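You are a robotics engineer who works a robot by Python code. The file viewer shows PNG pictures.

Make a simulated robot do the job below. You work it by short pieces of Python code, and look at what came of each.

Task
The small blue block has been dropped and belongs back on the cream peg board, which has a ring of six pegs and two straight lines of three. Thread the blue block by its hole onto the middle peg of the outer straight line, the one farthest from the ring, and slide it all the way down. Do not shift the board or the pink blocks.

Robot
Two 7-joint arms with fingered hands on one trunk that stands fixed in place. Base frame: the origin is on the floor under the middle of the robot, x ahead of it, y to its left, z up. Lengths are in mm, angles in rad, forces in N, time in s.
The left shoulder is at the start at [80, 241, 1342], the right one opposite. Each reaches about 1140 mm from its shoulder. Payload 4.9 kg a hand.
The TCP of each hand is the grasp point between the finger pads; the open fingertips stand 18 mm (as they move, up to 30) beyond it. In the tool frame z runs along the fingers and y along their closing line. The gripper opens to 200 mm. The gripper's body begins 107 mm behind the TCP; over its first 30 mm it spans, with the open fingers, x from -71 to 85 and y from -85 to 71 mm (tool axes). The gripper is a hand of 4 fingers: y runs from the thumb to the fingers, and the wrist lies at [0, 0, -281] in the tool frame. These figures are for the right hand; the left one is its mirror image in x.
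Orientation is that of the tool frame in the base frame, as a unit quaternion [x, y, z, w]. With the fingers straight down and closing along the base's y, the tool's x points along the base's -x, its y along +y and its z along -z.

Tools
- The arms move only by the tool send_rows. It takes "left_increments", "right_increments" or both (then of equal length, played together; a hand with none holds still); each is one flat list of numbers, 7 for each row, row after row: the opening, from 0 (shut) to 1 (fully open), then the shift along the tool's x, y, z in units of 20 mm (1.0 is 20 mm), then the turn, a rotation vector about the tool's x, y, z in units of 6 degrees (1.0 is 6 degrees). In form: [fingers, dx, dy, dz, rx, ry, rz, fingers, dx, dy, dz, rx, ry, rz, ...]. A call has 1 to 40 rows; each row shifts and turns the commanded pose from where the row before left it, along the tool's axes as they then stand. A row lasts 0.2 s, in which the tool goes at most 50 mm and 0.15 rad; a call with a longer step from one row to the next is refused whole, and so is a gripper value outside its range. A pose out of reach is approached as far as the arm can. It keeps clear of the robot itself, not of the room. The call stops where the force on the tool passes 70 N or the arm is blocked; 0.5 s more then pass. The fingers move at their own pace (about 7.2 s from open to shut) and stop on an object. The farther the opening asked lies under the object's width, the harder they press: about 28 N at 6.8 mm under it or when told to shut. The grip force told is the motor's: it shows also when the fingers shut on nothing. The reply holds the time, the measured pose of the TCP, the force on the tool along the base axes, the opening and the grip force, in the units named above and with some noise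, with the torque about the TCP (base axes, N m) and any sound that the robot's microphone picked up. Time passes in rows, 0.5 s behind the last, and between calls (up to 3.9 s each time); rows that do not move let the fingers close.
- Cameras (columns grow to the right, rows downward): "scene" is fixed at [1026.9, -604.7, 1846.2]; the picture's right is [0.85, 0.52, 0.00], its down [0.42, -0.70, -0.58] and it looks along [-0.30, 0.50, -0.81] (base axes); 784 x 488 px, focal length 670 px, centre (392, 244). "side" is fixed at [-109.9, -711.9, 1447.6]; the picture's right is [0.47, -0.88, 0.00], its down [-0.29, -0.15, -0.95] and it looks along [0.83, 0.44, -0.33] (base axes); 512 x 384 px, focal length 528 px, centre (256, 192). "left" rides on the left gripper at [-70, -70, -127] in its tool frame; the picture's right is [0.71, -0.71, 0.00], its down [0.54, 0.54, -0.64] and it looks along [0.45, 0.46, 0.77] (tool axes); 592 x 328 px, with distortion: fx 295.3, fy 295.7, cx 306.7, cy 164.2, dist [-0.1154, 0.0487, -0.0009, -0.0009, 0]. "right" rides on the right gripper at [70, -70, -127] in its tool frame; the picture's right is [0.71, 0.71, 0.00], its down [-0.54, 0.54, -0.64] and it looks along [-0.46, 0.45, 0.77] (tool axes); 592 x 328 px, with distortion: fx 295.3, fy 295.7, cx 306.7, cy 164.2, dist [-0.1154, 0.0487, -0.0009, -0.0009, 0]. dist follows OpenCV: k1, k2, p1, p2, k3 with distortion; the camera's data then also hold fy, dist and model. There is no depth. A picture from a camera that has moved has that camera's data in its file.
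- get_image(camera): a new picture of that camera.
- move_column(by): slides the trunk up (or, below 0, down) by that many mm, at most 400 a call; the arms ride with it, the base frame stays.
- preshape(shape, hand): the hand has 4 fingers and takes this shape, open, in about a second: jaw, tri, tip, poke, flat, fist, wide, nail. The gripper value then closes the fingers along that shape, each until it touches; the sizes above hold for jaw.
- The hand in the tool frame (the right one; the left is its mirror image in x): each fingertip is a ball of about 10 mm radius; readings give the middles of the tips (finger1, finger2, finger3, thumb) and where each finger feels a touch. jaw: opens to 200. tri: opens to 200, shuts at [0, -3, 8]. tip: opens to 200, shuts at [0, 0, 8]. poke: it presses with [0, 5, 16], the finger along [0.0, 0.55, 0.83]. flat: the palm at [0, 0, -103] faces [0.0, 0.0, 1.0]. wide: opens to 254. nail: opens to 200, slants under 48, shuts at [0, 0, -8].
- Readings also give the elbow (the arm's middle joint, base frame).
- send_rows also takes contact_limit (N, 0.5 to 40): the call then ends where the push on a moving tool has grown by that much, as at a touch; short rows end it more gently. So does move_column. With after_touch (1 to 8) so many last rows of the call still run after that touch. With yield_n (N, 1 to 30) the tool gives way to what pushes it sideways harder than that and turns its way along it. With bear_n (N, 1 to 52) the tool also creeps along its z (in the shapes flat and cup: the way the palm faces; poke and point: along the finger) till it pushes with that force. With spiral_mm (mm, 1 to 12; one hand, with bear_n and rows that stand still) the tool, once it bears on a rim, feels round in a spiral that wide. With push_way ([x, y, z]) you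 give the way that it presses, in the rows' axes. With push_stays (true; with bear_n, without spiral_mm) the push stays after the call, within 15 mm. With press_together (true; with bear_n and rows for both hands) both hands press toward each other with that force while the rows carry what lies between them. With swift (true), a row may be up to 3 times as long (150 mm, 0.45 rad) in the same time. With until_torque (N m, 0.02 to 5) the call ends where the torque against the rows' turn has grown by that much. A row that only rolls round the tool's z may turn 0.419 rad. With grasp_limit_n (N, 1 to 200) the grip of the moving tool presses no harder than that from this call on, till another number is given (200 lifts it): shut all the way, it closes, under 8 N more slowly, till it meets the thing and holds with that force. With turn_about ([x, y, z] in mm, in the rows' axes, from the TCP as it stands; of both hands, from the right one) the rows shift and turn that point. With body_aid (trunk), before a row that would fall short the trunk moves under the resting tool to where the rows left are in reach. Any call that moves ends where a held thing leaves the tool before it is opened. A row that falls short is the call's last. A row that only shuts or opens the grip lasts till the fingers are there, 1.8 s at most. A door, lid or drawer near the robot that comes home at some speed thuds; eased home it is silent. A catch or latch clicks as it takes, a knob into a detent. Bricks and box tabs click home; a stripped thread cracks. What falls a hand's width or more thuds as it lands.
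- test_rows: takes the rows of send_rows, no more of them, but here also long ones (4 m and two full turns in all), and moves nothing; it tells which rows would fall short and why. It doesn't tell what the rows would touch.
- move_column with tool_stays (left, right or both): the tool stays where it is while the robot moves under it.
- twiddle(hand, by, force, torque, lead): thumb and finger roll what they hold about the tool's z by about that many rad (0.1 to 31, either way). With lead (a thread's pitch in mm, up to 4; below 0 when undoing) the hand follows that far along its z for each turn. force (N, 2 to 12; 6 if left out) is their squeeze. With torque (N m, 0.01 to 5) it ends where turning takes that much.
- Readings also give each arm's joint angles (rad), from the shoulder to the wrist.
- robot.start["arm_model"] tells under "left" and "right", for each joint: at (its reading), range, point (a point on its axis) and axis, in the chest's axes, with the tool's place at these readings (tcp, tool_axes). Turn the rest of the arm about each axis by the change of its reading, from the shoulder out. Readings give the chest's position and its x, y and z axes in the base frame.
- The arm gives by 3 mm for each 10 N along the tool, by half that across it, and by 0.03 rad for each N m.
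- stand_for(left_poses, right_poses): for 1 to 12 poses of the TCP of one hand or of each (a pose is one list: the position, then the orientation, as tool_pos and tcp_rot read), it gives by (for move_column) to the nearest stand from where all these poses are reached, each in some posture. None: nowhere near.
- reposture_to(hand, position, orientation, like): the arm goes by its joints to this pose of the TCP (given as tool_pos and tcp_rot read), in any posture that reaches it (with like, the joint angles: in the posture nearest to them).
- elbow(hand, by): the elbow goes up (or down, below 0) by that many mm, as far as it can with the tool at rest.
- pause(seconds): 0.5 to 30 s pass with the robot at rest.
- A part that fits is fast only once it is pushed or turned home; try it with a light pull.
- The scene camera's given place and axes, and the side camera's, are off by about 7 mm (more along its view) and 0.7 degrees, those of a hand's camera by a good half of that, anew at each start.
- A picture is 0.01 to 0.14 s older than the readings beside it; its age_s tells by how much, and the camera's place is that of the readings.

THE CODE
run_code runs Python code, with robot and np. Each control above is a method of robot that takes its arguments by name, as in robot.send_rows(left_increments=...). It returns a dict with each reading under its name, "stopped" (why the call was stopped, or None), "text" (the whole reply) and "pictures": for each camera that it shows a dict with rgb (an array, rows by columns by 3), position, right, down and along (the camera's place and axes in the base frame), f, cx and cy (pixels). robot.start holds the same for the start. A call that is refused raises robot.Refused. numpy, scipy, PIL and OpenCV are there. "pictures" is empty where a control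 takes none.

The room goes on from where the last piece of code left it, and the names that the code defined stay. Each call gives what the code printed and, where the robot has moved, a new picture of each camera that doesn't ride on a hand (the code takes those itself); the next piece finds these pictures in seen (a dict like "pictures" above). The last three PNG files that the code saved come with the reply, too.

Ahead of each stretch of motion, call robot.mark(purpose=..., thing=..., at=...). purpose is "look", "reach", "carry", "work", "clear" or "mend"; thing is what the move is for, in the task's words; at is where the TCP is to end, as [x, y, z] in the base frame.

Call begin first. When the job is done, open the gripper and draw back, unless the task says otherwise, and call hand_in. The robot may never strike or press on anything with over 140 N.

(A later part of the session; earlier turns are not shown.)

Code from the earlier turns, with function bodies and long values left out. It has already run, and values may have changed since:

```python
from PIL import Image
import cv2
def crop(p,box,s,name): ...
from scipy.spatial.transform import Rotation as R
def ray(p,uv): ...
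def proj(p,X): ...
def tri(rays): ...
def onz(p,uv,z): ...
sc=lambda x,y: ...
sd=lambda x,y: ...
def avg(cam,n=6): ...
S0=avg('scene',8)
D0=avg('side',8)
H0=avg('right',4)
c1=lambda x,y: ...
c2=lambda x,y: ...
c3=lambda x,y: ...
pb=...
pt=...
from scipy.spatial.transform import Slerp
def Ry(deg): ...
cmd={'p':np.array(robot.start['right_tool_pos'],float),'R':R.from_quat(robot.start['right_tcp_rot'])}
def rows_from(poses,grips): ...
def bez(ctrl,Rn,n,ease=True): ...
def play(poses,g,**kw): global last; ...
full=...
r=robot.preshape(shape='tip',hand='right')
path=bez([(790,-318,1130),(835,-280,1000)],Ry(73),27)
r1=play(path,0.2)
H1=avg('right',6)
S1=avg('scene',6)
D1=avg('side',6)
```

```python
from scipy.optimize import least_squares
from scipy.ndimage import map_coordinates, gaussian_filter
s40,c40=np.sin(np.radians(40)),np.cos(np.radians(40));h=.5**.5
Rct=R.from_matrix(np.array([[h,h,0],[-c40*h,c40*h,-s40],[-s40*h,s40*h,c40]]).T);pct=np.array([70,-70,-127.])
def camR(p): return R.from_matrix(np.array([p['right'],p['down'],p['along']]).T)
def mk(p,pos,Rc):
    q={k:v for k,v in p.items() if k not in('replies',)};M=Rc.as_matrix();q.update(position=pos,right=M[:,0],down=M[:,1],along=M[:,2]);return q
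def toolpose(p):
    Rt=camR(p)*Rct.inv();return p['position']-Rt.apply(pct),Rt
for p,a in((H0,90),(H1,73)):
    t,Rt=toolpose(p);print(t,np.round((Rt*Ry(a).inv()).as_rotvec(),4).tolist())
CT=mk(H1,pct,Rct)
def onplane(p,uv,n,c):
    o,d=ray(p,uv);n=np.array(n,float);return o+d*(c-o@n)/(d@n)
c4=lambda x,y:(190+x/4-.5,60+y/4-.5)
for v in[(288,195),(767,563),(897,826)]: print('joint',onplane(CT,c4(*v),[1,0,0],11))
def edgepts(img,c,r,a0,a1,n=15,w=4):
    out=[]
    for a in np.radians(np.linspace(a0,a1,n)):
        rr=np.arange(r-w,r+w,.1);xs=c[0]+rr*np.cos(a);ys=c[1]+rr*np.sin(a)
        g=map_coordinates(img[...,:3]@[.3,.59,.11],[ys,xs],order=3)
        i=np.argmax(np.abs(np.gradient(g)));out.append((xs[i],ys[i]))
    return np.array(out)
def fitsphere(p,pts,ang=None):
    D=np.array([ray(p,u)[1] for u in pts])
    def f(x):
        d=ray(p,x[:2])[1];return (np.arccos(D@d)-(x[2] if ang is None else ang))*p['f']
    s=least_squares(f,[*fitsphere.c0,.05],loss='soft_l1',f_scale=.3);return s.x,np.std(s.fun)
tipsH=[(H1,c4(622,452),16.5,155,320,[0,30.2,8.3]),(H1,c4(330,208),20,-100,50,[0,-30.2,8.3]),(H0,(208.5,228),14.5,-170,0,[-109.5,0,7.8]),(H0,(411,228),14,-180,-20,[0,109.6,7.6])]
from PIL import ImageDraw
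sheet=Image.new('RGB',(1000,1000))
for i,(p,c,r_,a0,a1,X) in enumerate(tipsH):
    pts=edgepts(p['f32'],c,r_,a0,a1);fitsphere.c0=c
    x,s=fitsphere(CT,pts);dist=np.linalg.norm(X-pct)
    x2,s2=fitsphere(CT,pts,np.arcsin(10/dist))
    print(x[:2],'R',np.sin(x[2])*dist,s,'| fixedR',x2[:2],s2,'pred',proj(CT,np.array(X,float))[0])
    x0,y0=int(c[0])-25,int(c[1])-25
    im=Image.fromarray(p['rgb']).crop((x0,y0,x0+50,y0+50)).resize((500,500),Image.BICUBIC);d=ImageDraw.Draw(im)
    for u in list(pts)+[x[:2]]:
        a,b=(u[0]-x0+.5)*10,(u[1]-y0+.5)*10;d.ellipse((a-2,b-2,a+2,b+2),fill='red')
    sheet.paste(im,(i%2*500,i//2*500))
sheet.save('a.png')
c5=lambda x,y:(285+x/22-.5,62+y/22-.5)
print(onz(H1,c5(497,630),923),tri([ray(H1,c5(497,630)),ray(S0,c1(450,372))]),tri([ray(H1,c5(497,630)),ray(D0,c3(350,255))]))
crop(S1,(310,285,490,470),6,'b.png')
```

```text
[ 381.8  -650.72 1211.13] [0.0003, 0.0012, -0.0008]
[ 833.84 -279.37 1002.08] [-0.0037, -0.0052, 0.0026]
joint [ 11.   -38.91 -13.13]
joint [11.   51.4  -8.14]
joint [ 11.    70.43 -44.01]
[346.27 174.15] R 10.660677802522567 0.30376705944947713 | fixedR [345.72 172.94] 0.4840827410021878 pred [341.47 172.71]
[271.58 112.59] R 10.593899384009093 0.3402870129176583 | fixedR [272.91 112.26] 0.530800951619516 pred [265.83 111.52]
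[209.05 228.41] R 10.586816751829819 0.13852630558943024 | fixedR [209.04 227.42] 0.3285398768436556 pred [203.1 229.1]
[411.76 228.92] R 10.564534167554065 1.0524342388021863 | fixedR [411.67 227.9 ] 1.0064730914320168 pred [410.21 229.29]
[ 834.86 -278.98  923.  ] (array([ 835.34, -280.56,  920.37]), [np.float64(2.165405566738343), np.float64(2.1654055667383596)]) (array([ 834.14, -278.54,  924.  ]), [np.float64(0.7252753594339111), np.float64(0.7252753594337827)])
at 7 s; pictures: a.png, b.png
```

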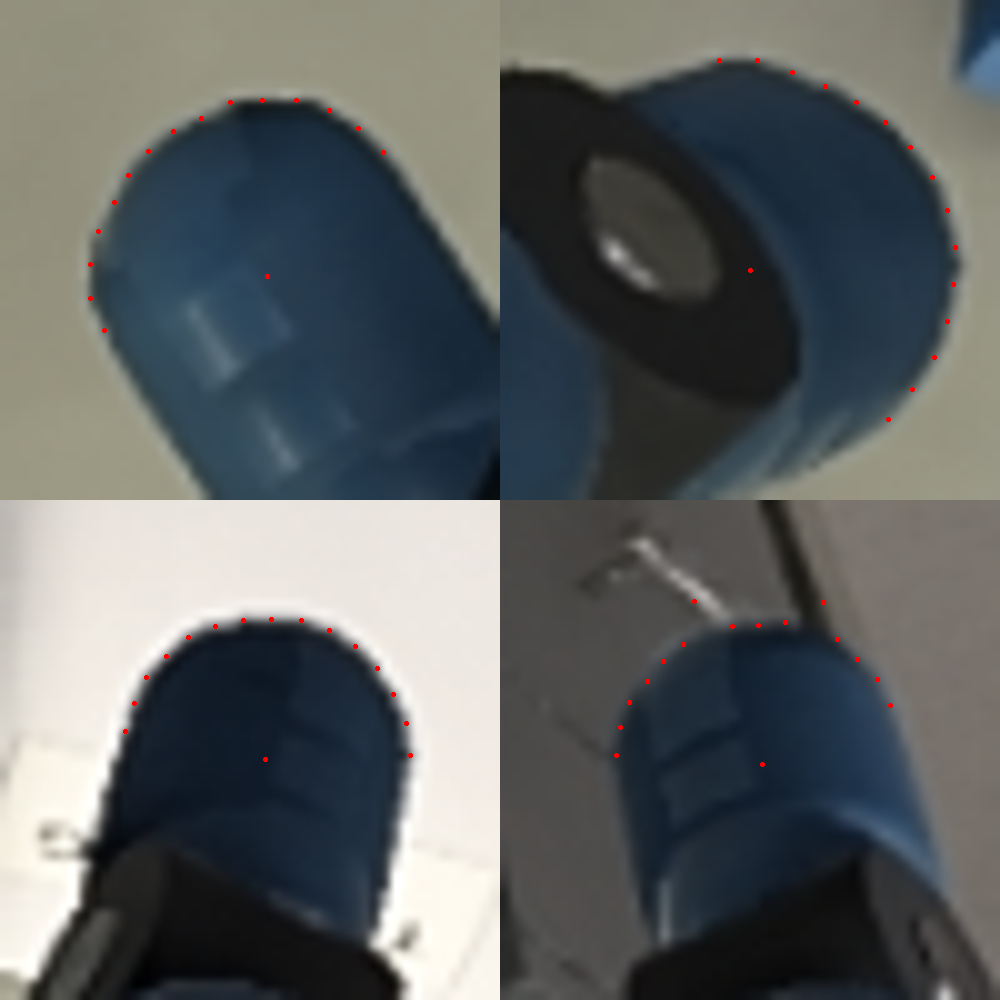

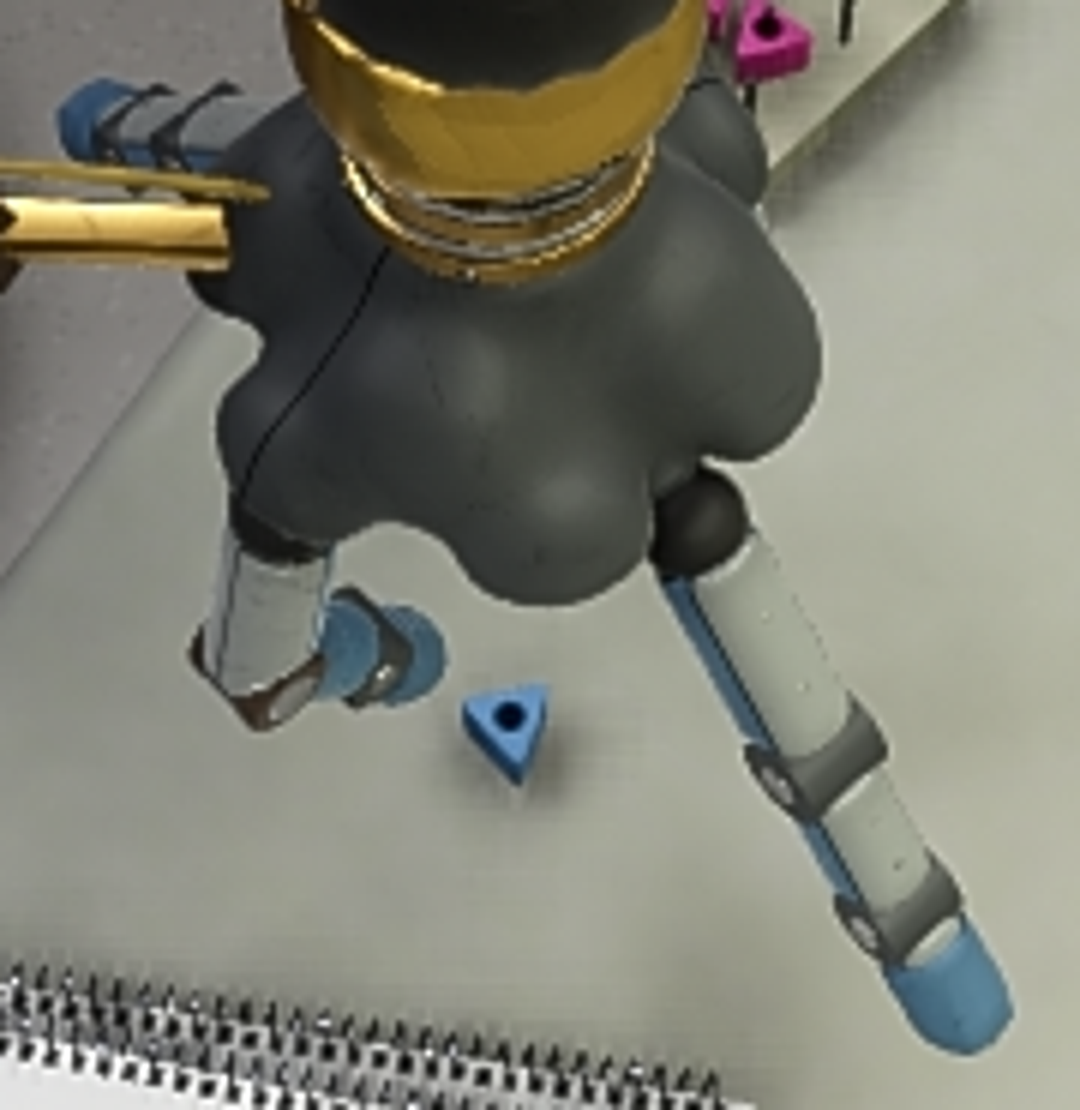

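```python
def cc(x0,y0,s): return lambda x,y:(x0+x/s-.5,y0+y/s-.5)
HP={'H0':H0,'H1':H1}
PR={'H0':[(np.array(robot.start['right_tool_pos']),R.from_quat(robot.start['right_tcp_rot'])),toolpose(H0)],'H1':[toolpose(H1),(np.array(r1['right_tool_pos']),R.from_quat(r1['right_tcp_rot']))]}
OBS=[] # cam, point spec, uv, sigma
def ob(cam,spec,uv,s): OBS.append((cam,spec,np.array(uv,float),s))
ob('H1',('tool','H1',[0,30.2,8.3]),(346.27,174.15),.8);ob('H1',('tool','H1',[0,-30.2,8.3]),(271.58,112.59),.8)
ob('H0',('tool','H0',[-109.3,0,7.8]),(209.05,228.41),.7);ob('H0',('tool','H0',[0.2,109.6,7.6]),(411.76,228.92),.7)
k=cc(310,285,6)
for uv,X in[((405,655),[0,-30.2,8.3]),((965,1003),[-143,0,-11]),((98,120),[143.5,0,-10.5])]: ob('S',('tool','H1',X),k(*uv),.8)
k=cc(220,170,8)
for uv,X in[((108,590),[143.5,0,-10.5]),((415,466),[0,30.2,8.3]),((592,533),[0,-30.2,8.3]),((838,289),[-143,0,-11])]: ob('D',('tool','H1',X),k(*uv),.6)
k=cc(300,60,4)
for uv,X in[((108,752),[0.2,109.6,7.6]),((432,1078),[109.5,0,7.5]),((606,683),[-109.3,0,7.8])]: ob('D',('tool','H0',X),k(*uv),1.2)
k=cc(430,0,6);Lp=np.array(robot.start['left_tool_pos']);LR=R.from_quat(robot.start['left_tcp_rot'])
for uv,X in[((152,327),[110,0,8]),((340,731),[0,-110,8]),((930,622),[-110,0,8])]: ob('S',('fix',Lp+LR.apply(X)),k(*uv),1.2)
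ob('S',('hole',),c1(450,372),.25);ob('D',('hole',),c3(350,255),.3);ob('H1',('hole',),c5(497,630),.2)
for i,uv in enumerate([(628,205),(215,280),(505,620)]): ob('S',('v',i,0),c1(*uv),.5)
for i,uv in enumerate([(720,862),(582,325),(172,710)]): ob('H1',('v',i,0),c5(*uv),.5)
ob('H1',('v',1,1),c5(578,140),.5);ob('D',('v',1,1),c3(320,535),.5);ob('D',('v',1,0),c3(320,335),.5);ob('S',('v',2,1),c1(495,725),.5)
idx={'o1':(-1,0),'o2':(0,0),'o3':(1,0),'i1':(-1,1),'i2':(0,1),'i3':(1,1)}
for n_ in idx:
    ob('S',('peg',n_,0),c2(*pb[n_]),.5);ob('S',('peg',n_,1),c2(*pt[n_]),.5)
for n_,uv in[('o1',(153,153)),('o2',(206,132)),('o3',(257,109))]: ob('D',('peg',n_,1),sd(*uv),.5)
ob('D',('peg','o1',0),sd(157,225),.5)
ob('S',('free','cB'),c2(428,900),.5);ob('D',('free','cB'),sd(496,259),.5)
FREE={'cB':[807,-137,919.]}
def unpack(x):
    d={'S':x[0:6],'D':x[6:12],'M':x[12:18],'blk':x[18:24],'brd':x[24:31]};i=31
    for n in HP: d[n]=x[i:i+6];i+=6
    for n in FREE: d[n]=x[i:i+3];i+=3
    return d
def tpose(d,n):
    t,Rt=PR[n][0];return t+d[n][:3],R.from_rotvec(d[n][3:]/1000)*Rt
def cams(d):
    C={}
    for n,p in(('S',S0),('D',D0)): C[n]=mk(p,p['position']+d[n][:3],R.from_rotvec(d[n][3:]/1000)*camR(p))
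    pm,Rm=pct+d['M'][:3],R.from_rotvec(d['M'][3:]/1000)*Rct
    C['T']=mk(H1,pm,Rm)
    for n in HP:
        t,Rt=tpose(d,n);C[n]=mk(HP[n],t+Rt.apply(pm),Rt*Rm)
    return C
def point(d,s):
    if s[0]=='tool': t,Rt=tpose(d,s[1]);return t+Rt.apply(s[2])
    if s[0]=='fix': return s[1]
    if s[0]=='free': return d[s[1]]
    b=d['blk']
    if s[0]=='hole': return b[:3]
    if s[0]=='v': a=np.radians(b[3]+120*s[1]);return b[:3]+[b[4]*np.cos(a),b[4]*np.sin(a),-b[5]*s[2]]
    if s[0]=='peg':
        b=d['brd'];a=np.radians(b[3]);i,j=idx[s[1]]
        return b[:3]+i*b[4]*np.array([np.cos(a),np.sin(a),0])+j*b[5]*np.array([np.sin(a),-np.cos(a),0])+[0,0,b[6]*s[2]]
def resid(x):
    d=unpack(x);C=cams(d);r=[(proj(C[c],point(d,s))[0]-uv)/sg for c,s,uv,sg in OBS]
    r+=[d['S']/[6,6,6,9,9,9],d['D']/[6,6,6,9,9,9],d['M']/[3,3,3,5,5,5]]
    for n in HP:
        t,Rt=tpose(d,n)
        for a,b in PR[n]: r+=[(t-a)/.6,(Rt*b.inv()).as_rotvec()/.002]
    return np.concatenate(r)
def solve(verbose=False):
    global sol,C
    x0=np.r_[np.zeros(18),[835,-280,923,73,12.4,15],[796,-33,920,-12,22.7,30.5,26],np.zeros(6*len(HP)),np.array(list(FREE.values())).ravel()]
    s=least_squares(resid,x0,loss='soft_l1',f_scale=2);sol=unpack(s.x);C=cams(sol)
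    sg=unpack(np.sqrt(np.diag(np.linalg.inv(s.jac.T@s.jac))))
    for n in sol: print(n,sol[n],'+-',sg[n])
    for (c,sp,uv,g) in OBS:
        e=proj(C[c],point(sol,sp))[0]-uv
        if verbose or np.abs(e).max()>2*g: print(c,sp,e)
solve()
for v in[(288,195),(767,563),(897,826)]: print('joint',onplane(C['T'],c4(*v),[1,0,0],12))
```

```text
S [ 0.19 -7.12  4.45  4.18 -2.86 -6.33] +- [4.26 3.54 3.65 4.18 4.46 2.75]
D [ 6.46 -0.52 -3.06 -2.85  4.07 -1.31] +- [3.24 1.36 2.37 3.57 2.72 2.38]
M [-0.01 -3.68 -2.79  2.48 -0.15 -0.34] +- [0.82 0.82 0.98 4.04 3.88 3.3 ]
blk [ 838.05 -281.55  916.52   72.89   12.21   16.54] +- [0.71 0.71 1.1  0.9  0.22 0.88]
brd [800.68 -32.32 913.57 -12.87  22.9   30.85  26.37] +- [0.86 1.19 1.75 0.62 0.29 0.53 0.77]
H0 [ 0.36 -0.17  0.08  0.22 -0.66 -0.34] +- [0.46 0.43 0.42 1.41 1.42 1.4 ]
H1 [ 0.23 -0.69  0.63 -0.36  1.42 -0.3 ] +- [0.43 0.56 0.47 1.4  1.45 1.38]
cB [ 812.04 -136.85  912.35] +- [1.04 1.22 1.73]
joint [ 12.   -43.38 -17.82]
joint [ 12.    45.42 -12.64]
joint [ 12.    64.24 -47.85]
at 7 s; pictures: none, as the robot has not moved
```

```python
robot.mark(purpose='reach',thing='small blue block',at=[839,-278.7,921])
r2=play(bez([(839.3,-278.7,942)],Ry(73),7),0.15)
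H2=avg('right',6);S2=avg('scene',6);D2=avg('side',6)
t,Rt=toolpose(H2);print(t,np.round((Rt*Ry(73).inv()).as_rotvec(),4).tolist())
crop(H2,(255,85,365,195),9,'a.png')
crop(D2,(220,195,340,290),8,'c.png')
```

```text
time: 9.1
right_tool_pos: [838.3, -279.1, 944.4]
right_tcp_rot: [0.147, 0.989, -0.002, 0.002]
right_wrist_force: [-0.4, 0.2, 0.0]
right_wrist_torque: [0.03, -0.02, 0.0]
right_grip_width: 30.4
right_grasp_force: 0.0
right_shape: tip
right_fingertips: [[143.3, -0.2, -9.9], [0.2, 25.4, 7.9], [-143.8, 0.1, -12.9], [0.4, -24.8, 8.2]]
right_joint angles: [-0.522, 1.457, 1.669, 1.192, 1.646, 1.428, 1.183]
right_elbow: [483.4, -56.1, 1287.2]
right joints allow a turn about the tool's z of: [1.745, -4.189]
trunk travel left (down, up): [-360.0, 480.0]
chest position: [9.3, 0.8, 1341.8]
chest axes: [[1.0, 0.0, -0.006], [0.0, 1.0, -0.001], [0.006, 0.001, 1.0]]
stopped None cmd [ 839.3 -278.7  942. ] [0.1478, 0.989, 0.0, 0.0]
[ 837.98 -278.63  943.02] [-0.0016, -0.0034, 0.0034]
at 9 s; pictures: scene, side, a.png, c.png
```

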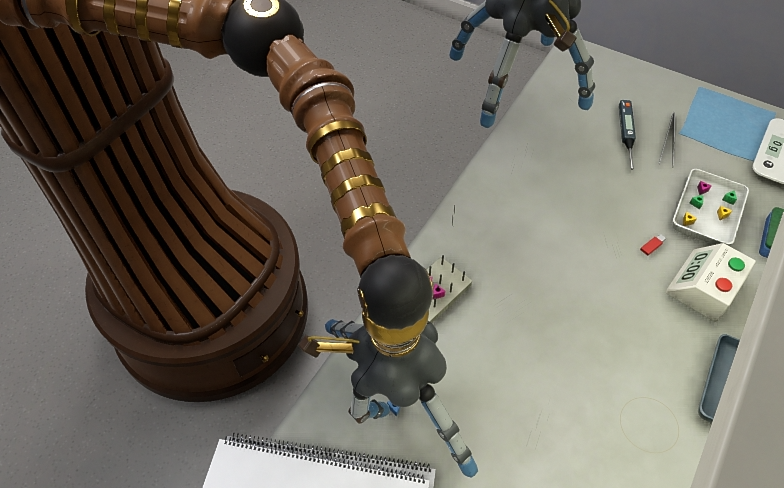

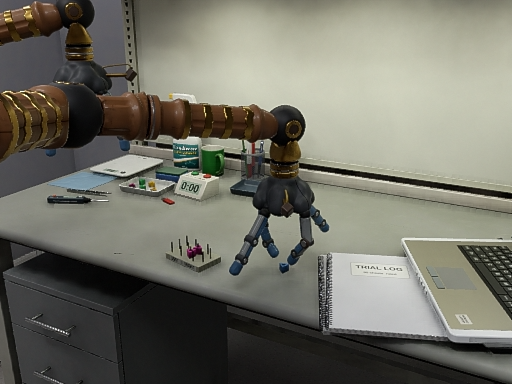

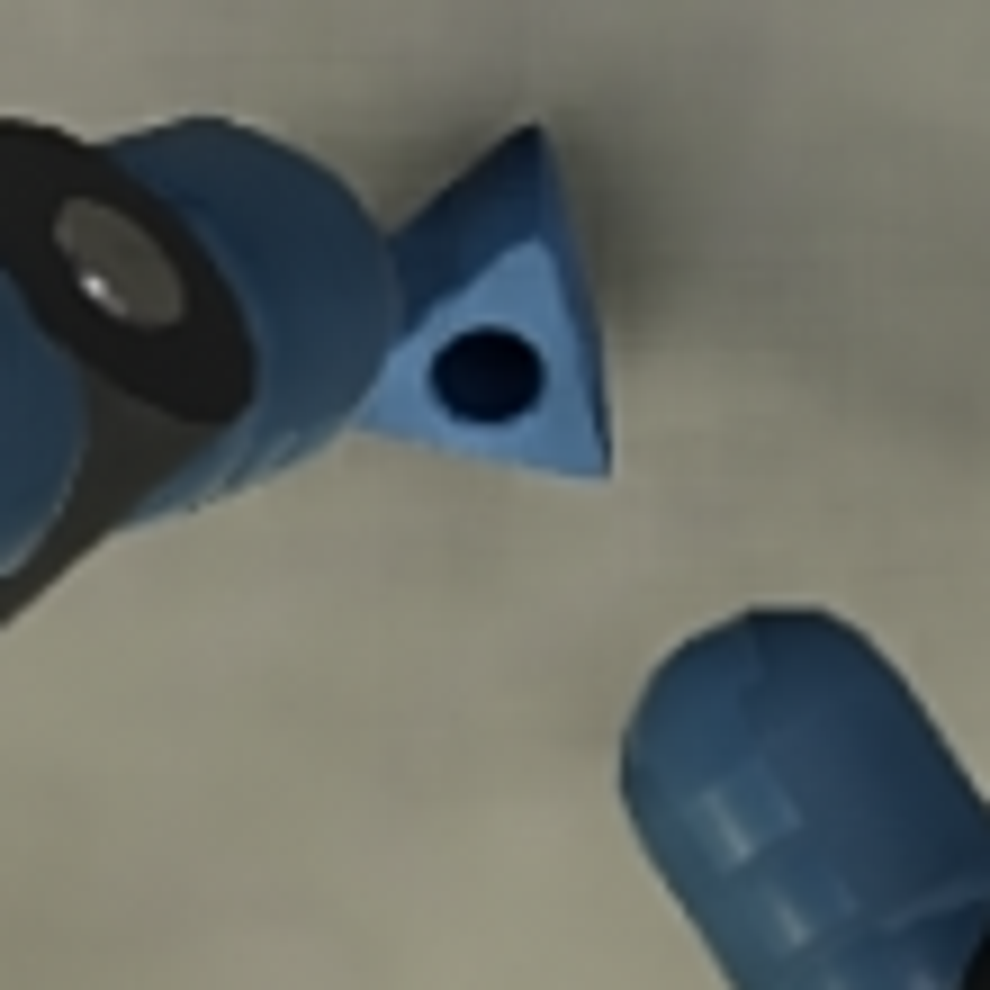

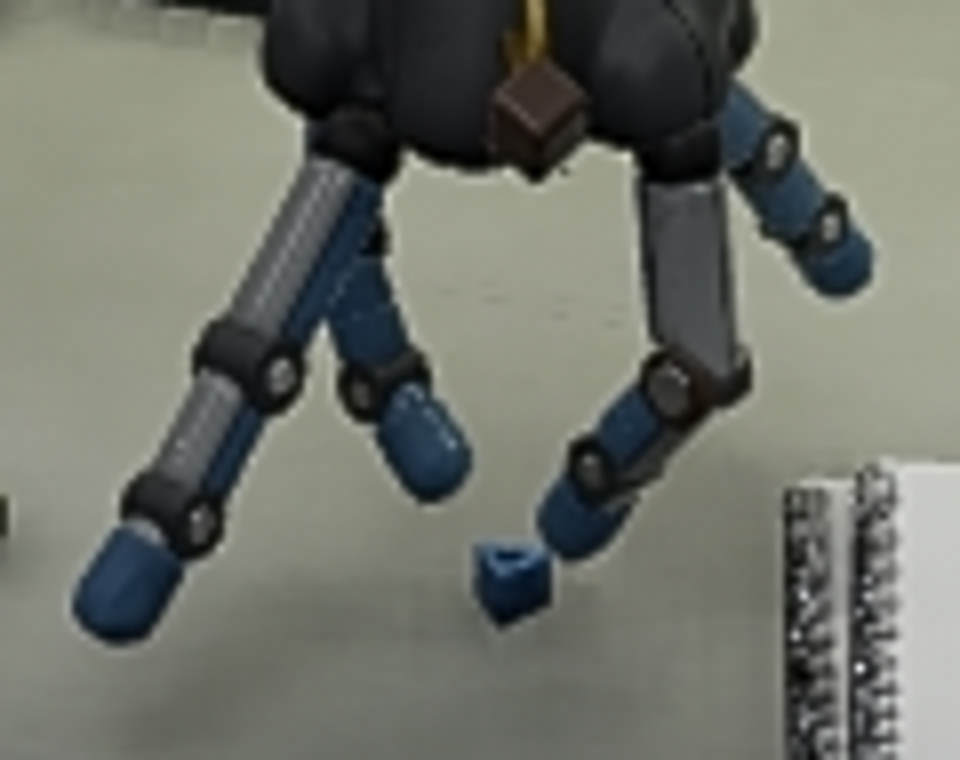

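```python
def addH(n,p,r): HP[n]=p;PR[n]=[toolpose(p),(np.array(r['right_tool_pos']),R.from_quat(r['right_tcp_rot']))]
addH('H2',H2,r2)
k=cc(255,85,9)
def tipfit(p,c,r_,a0,a1,X):
    pts=edgepts(p['f32'],c,r_,a0,a1);fitsphere.c0=c
    x,s=fitsphere(CT,pts,np.arcsin(10.6/np.linalg.norm(X-pct)));print('tip',x[:2],s);return x[:2]
ob('H2',('tool','H2',[0,25.1,8.1]),tipfit(H2,k(775,760),17,155,320,[0,25.1,8.1]),.8)
ob('H2',('tool','H2',[0,-25.1,8.1]),tipfit(H2,k(220,300),20,-100,-30,[0,-25.1,8.1]),1)
def holefit(p,c,r_):
    pts=edgepts(p['f32'],c,r_,0,345,24,2);e=cv2.fitEllipse(pts.astype(np.float32));print('hole',e);return e[0]
ob('H2',('hole',),holefit(H2,k(488,375),6),.15)
ob('H2',('v',0,0),k(610,483),.5);ob('H2',('v',1,0),k(538,236),.5);ob('H2',('v',1,1),k(537,119),.5)
k=cc(220,195,8)
for uv,X in[((118,598),[143.5,0,-10.5]),((430,459),[0,25.1,8.1]),((577,518),[0,-25.1,8.1]),((836,260),[-143.5,0,-12])]: ob('D',('tool','H2',X),k(*uv),.6)
solve()
t,Rt=tpose(sol,'H2');print(t,(Rt*Ry(73).inv()).as_rotvec()*1000)
for s in[('hole',),('v',0,0),('v',1,0),('v',2,0),('v',1,1)]: print(s,Rt.inv().apply(point(sol,s)-t))
```

```text
tip [341.02 169.91] 0.2834886748094244
tip [277.71 118.34] 0.35036102771188643
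hole ((308.7018127441406, 126.24192810058594), (10.631319046020508, 12.678186416625977), 89.80347442626953)
S [-0.74 -6.85  4.31  4.53 -4.48 -5.98] +- [4.3  3.52 3.58 4.13 4.41 2.77]
D [ 6.49 -0.72 -2.59 -2.97  4.92 -0.83] +- [2.97 1.32 2.16 3.28 2.43 2.1 ]
M [-0.13 -3.58 -2.24  1.64 -0.82 -0.25] +- [0.74 0.73 0.91 3.69 3.59 3.23]
blk [ 838.49 -280.87  915.71   72.53   12.21   16.19] +- [0.62 0.51 0.94 0.68 0.19 0.65]
brd [800.89 -31.44 912.64 -12.83  22.9   30.89  26.4 ] +- [0.82 1.03 1.56 0.62 0.29 0.53 0.77]
H0 [ 0.36 -0.16  0.07  0.22 -0.65 -0.32] +- [0.46 0.43 0.42 1.41 1.42 1.4 ]
H1 [ 0.27 -0.26  0.45 -0.1   1.43 -0.3 ] +- [0.36 0.39 0.43 1.4  1.43 1.38]
H2 [ 0.13 -0.51  0.91 -1.65  0.03 -0.82] +- [0.36 0.36 0.47 1.54 1.4  1.45]
cB [ 812.33 -136.04  911.41] +- [1.   1.11 1.58]
[ 838.1  -279.14  943.92] [-3.29 -3.34  2.6 ]
('hole',) [-0.76 -1.48 28.23]
('v', 0, 0) [-0.89 10.73 28.2 ]
('v', 1, 0) [ 9.88 -7.47 28.19]
('v', 2, 0) [-11.26  -7.69  28.28]
('v', 1, 1) [ 9.94 -7.43 44.38]
at 9 s; pictures: none, as the robot has not moved
```

```python
tgt=cmd['p']+Rt.apply([-0.8,1.6,24.0])
robot.mark(purpose='reach',thing='small blue block',at=tgt.tolist())
r3=play(bez([tgt],Ry(73),7),0.13,contact_limit=4)
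H3=avg('right',6);D3=avg('side',6)
t,Rt=toolpose(H3);print(t,np.round((Rt*Ry(73).inv()).as_rotvec(),4).tolist())
crop(H3,(255,85,365,195),9,'a.png')
crop(D3,(250,235,320,290),12,'c.png')
```

```text
time: 11.0
right_tool_pos: [840.1, -277.6, 921.7]
right_tcp_rot: [0.147, 0.989, -0.002, 0.002]
right_wrist_force: [0.7, -0.5, -0.4]
right_wrist_torque: [0.03, 0.02, 0.0]
right_grip_width: 26.9
right_grasp_force: 0.0
right_shape: tip
right_fingertips: [[145.6, 0.0, -13.8], [-0.3, 21.9, 8.1], [-145.3, 0.0, -12.0], [-0.3, -22.8, 7.5]]
right_joint angles: [-0.513, 1.431, 1.686, 1.164, 1.66, 1.401, 1.199]
right_elbow: [482.0, -59.9, 1273.3]
right joints allow a turn about the tool's z of: [1.745, -4.189]
trunk travel left (down, up): [-360.0, 480.0]
chest position: [9.3, 0.8, 1341.8]
chest axes: [[1.0, 0.0, -0.006], [0.0, 1.0, -0.001], [0.006, 0.001, 1.0]]
stopped None cmd [ 840.61 -277.48  918.  ] [0.1478, 0.989, 0.0, 0.0]
[ 840.59 -277.87  921.45] [-0.0025, -0.0053, 0.002]
at 11 s; pictures: scene, side, a.png, c.png
```

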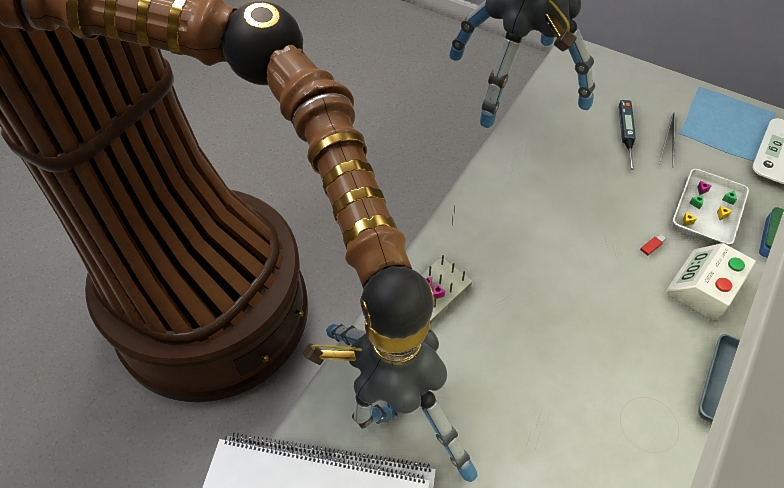

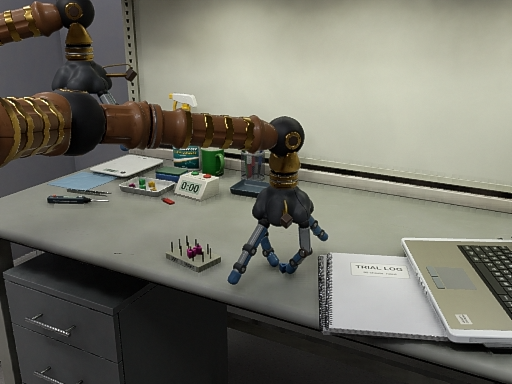

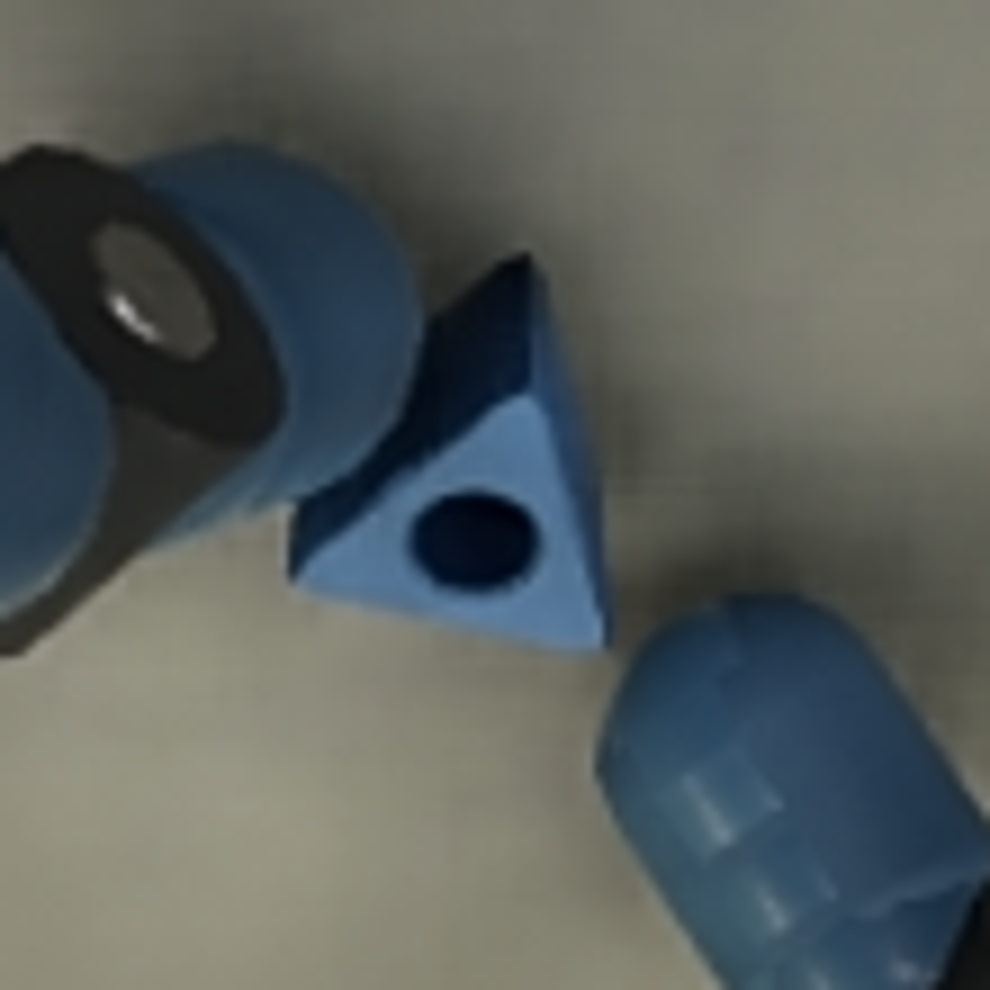

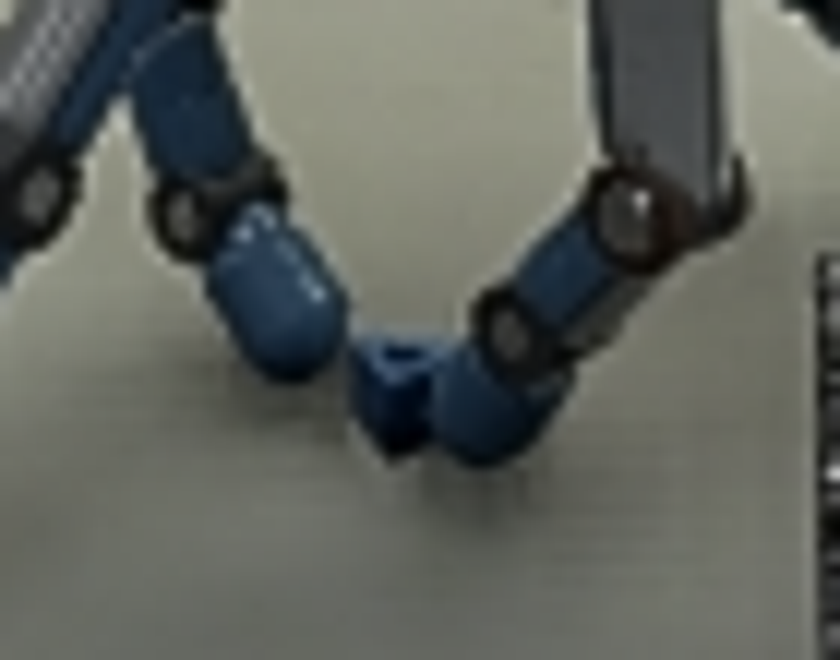

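```python
addH('H3',H3,r3)
k=cc(255,85,9)
ob('H3',('tool','H3',[0,22.8,8.0]),tipfit(H3,k(752,745),17,155,320,[0,22.8,8.]),.8)
ob('H3',('hole',),holefit(H3,k(475,541),6.4),.15)
ob('H3',('v',0,0),k(608,655),.5);ob('H3',('v',1,0),k(530,390),.5);ob('H3',('v',1,1),k(529,249),.5);ob('H3',('v',2,0),k(288,585),.5)
k=cc(250,235,12)
for uv,X in[((286,322),[0,22.8,8]),((487,406),[0,-22.8,8])]: ob('D',('tool','H3',X),k(*uv),.5)
solve()
t,Rt=tpose(sol,'H3');print(t,(Rt*Ry(73).inv()).as_rotvec()*1000)
for s in[('hole',),('v',0,0),('v',1,0),('v',2,0),('v',1,1)]: print(s,Rt.inv().apply(point(sol,s)-t))
```

```text
tip [338.5 168. ] 1.3417970389684941
hole ((307.3043518066406, 144.7176055908203), (11.116764068603516, 14.570698738098145), 91.98269653320312)
S [-0.54 -6.8   4.45  4.24 -4.24 -6.  ] +- [4.28 3.51 3.55 4.11 4.38 2.75]
D [ 6.92 -0.45 -3.4  -2.95  3.97 -1.06] +- [2.96 1.31 2.11 3.28 2.4  2.1 ]
M [-0.12 -3.6  -1.92  1.51 -2.06 -0.41] +- [0.7  0.72 0.84 3.49 3.41 3.25]
blk [ 838.56 -281.24  916.24   72.55   12.17   16.04] +- [0.58 0.45 0.85 0.53 0.15 0.48]
brd [801.03 -32.03 913.27 -12.84  22.89  30.85  26.37] +- [0.8  0.99 1.51 0.62 0.29 0.53 0.77]
H0 [ 0.36 -0.15  0.07  0.22 -0.66 -0.33] +- [0.46 0.43 0.42 1.41 1.42 1.4 ]
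H1 [ 0.35 -0.43  0.59 -0.15  1.37 -0.29] +- [0.34 0.36 0.42 1.39 1.42 1.38]
H2 [ 0.33 -0.66  1.09 -1.68 -0.02 -0.8 ] +- [0.32 0.3  0.44 1.54 1.4  1.45]
H3 [-0.55  0.37 -0.09 -1.01  0.96 -0.15] +- [0.34 0.31 0.39 1.48 1.47 1.41]
cB [ 812.45 -136.55  912.04] +- [0.98 1.08 1.53]
D ('tool', 'H2', [-143.5, 0, -12]) [-0.22  1.25]
[ 840.04 -277.5   921.36] [-3.5  -4.33  1.82]
('hole',) [ 0.36 -4.    5.12]
('v', 0, 0) [0.24 8.17 5.1 ]
('v', 1, 0) [10.96 -9.99  5.08]
('v', 2, 0) [-10.13 -10.19   5.19]
('v', 1, 1) [11.04 -9.95 21.12]
at 11 s; pictures: none, as the robot has not moved
```

```python
tgt=cmd['p']+Rt.apply([0.2,-0.8,1.1])
robot.mark(purpose='reach',thing='small blue block',at=tgt.tolist())
r4=play([(tgt,Ry(73))]*4,[0.13,0,0,0],grasp_limit_n=6)
H4=avg('right',6);D4=avg('side',6)
t,Rt=toolpose(H4);print(t,np.round((Rt*Ry(73).inv()).as_rotvec(),4).tolist())
crop(H4,(255,85,365,195),9,'a.png')
crop(D4,(250,235,320,290),12,'c.png')
```

```text
time: 12.8
right_tool_pos: [838.7, -278.4, 920.3]
right_tcp_rot: [0.147, 0.989, -0.002, 0.002]
right_wrist_force: [0.2, 0.4, 0.2]
right_mean force: [-0.02, 0.19, 0.24]
right_wrist_torque: [0.04, 0.0, -0.01]
right_grip_width: 17.5
right_grasp_force: 6.7
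right_shape: tip
right_fingertips: [[126.0, -0.5, 1.9], [0.6, 17.1, 6.6], [-129.0, 0.0, 0.2], [-0.3, -17.4, 7.5]]
right_touch: [-, [1.1, 8.9, 8.3], -, [0.0, -9.9, 7.0]]
right_joint angles: [-0.513, 1.431, 1.686, 1.164, 1.662, 1.4, 1.197]
right_elbow: [482.0, -59.9, 1273.3]
right joints allow a turn about the tool's z of: [1.745, -4.189]
trunk travel left (down, up): [-360.0, 480.0]
chest position: [9.3, 0.8, 1341.8]
chest axes: [[1.0, 0.0, -0.006], [0.0, 1.0, -0.001], [0.006, 0.001, 1.0]]
stopped None cmd [ 840.19 -278.19  916.9 ] [0.1478, 0.989, 0.0, 0.0]
[ 840.15 -278.33  919.37] [-0.0034, -0.006, 0.0026]
at 13 s; pictures: scene, side, a.png, c.png
```

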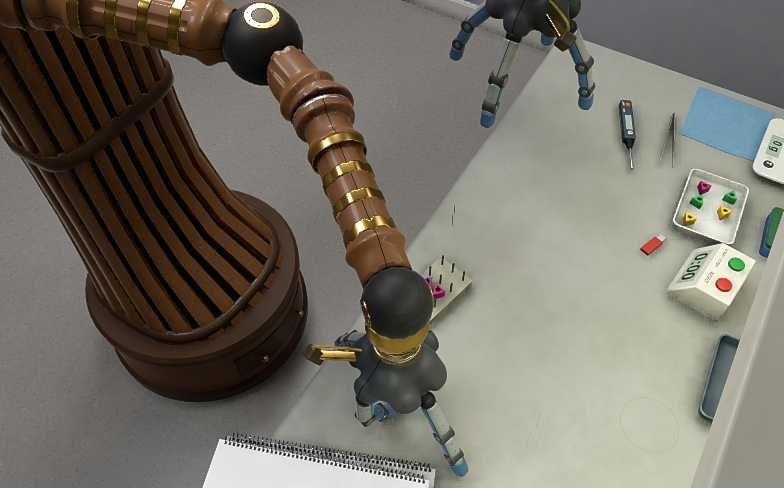

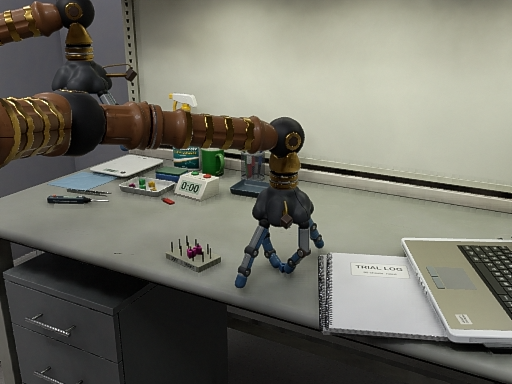

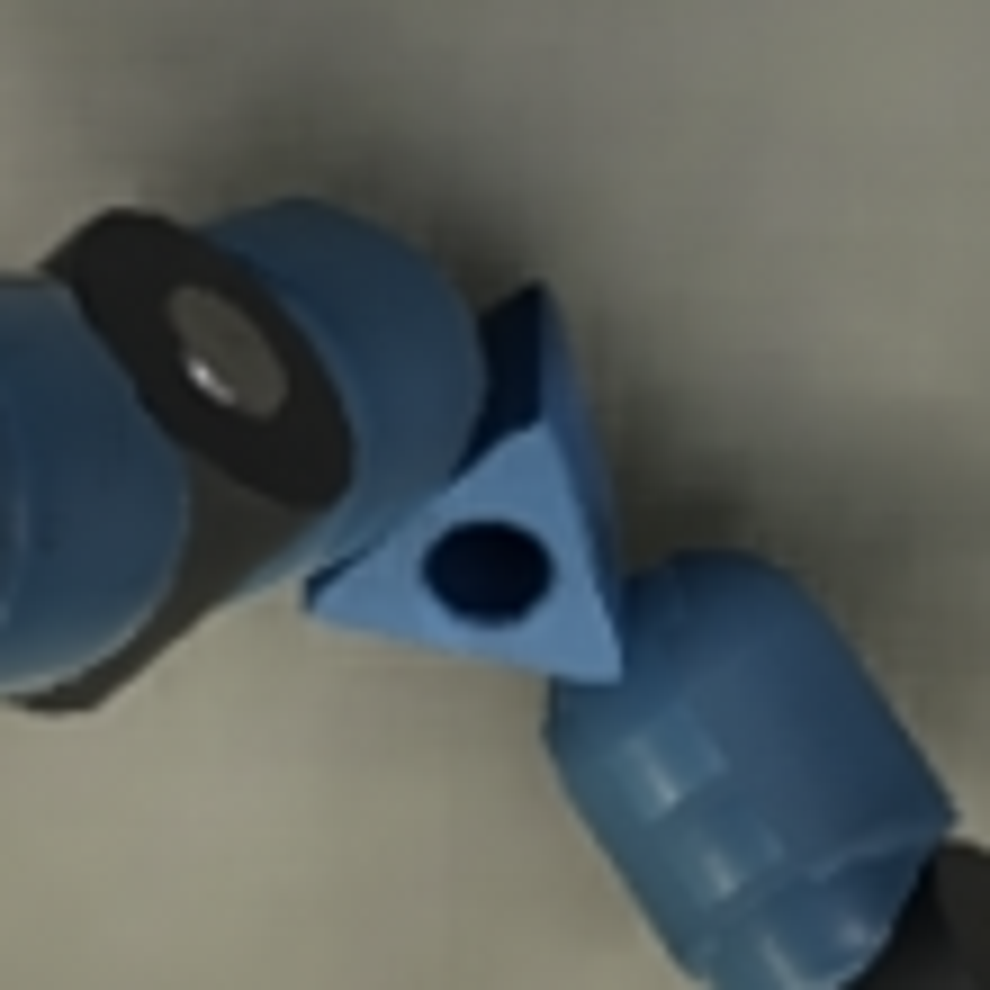

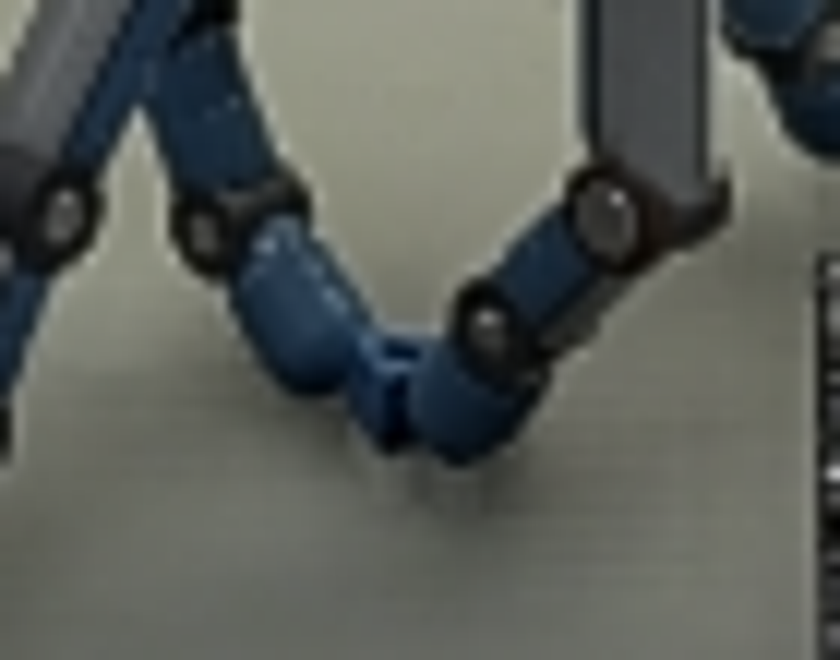

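```python
robot.mark(purpose='carry',thing='small blue block',at=[804.6,-30.2,934])
path=bez([(840,-278,1030),(806,-45,1055),(805,-30.2,990)],Ry(26),18)
# keep the first centimetres of the lift free of turning
s=np.clip((np.arange(1,19)-2)/16,0,1);s=s*s*(3-2*s)
path=[(p,Ry(73-47*a)) for (p,_),a in zip(path,s)]
tt=robot.test_rows(right_increments=rows_from(path,[0]*18))['text'];print(tt)
if tt.startswith('every row'):
    r5=play(path,0)
    H5=avg('right',6);D5=avg('side',6);S5=avg('scene',6)
    t,Rt=toolpose(H5);print(t,np.round((Rt*Ry(26).inv()).as_rotvec(),4).tolist())
    Image.fromarray(H5['rgb']).resize((1184,656),Image.BICUBIC).save('a.png')
    crop(H5,(240,45,370,185),8,'b.png')
    crop(D5,(150,195,240,280),10,'c.png')
```

```text
every row is in reach
right fingertips at the last pose, as now bent (base frame): [[749.0, 82.0, 990.0], [819.0, -23.0, 985.0], [860.0, -147.0, 992.0], [788.0, -38.0, 984.0]]
time: 16.7
right_tool_pos: [803.5, -30.5, 991.5]
right_tcp_rot: [0.529, 0.849, 0.0, -0.001]
right_wrist_force: [0.3, -0.1, 0.6]
right_wrist_torque: [0.03, 0.01, -0.02]
right_grip_width: 17.5
right_grasp_force: 6.4
right_shape: tip
right_fingertips: [[114.7, -0.2, 6.0], [0.6, 17.1, 6.6], [-120.0, -0.5, 4.8], [-0.3, -17.4, 7.5]]
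right_touch: [-, [0.7, 10.0, 7.8], -, [0.1, -10.3, 6.6]]
right_joint angles: [-0.874, 1.52, 1.651, 1.237, 1.597, 1.477, 2.318]
right_elbow: [395.2, 76.2, 1313.7]
right joints allow a turn about the tool's z of: [0.524, -5.236]
trunk travel left (down, up): [-360.0, 480.0]
chest position: [7.4, 2.4, 1342.7]
chest axes: [[1.0, 0.0, -0.0057], [0.0, 1.0, -0.002], [0.0057, 0.002, 1.0]]
stopped None cmd [805.  -30.2 990. ] [0.5299, 0.848, 0.0, 0.0]
[804.52 -30.72 991.66] [0.0015, 0.001, 0.0045]
at 17 s; pictures: scene, side, a.png, b.png, c.png
```

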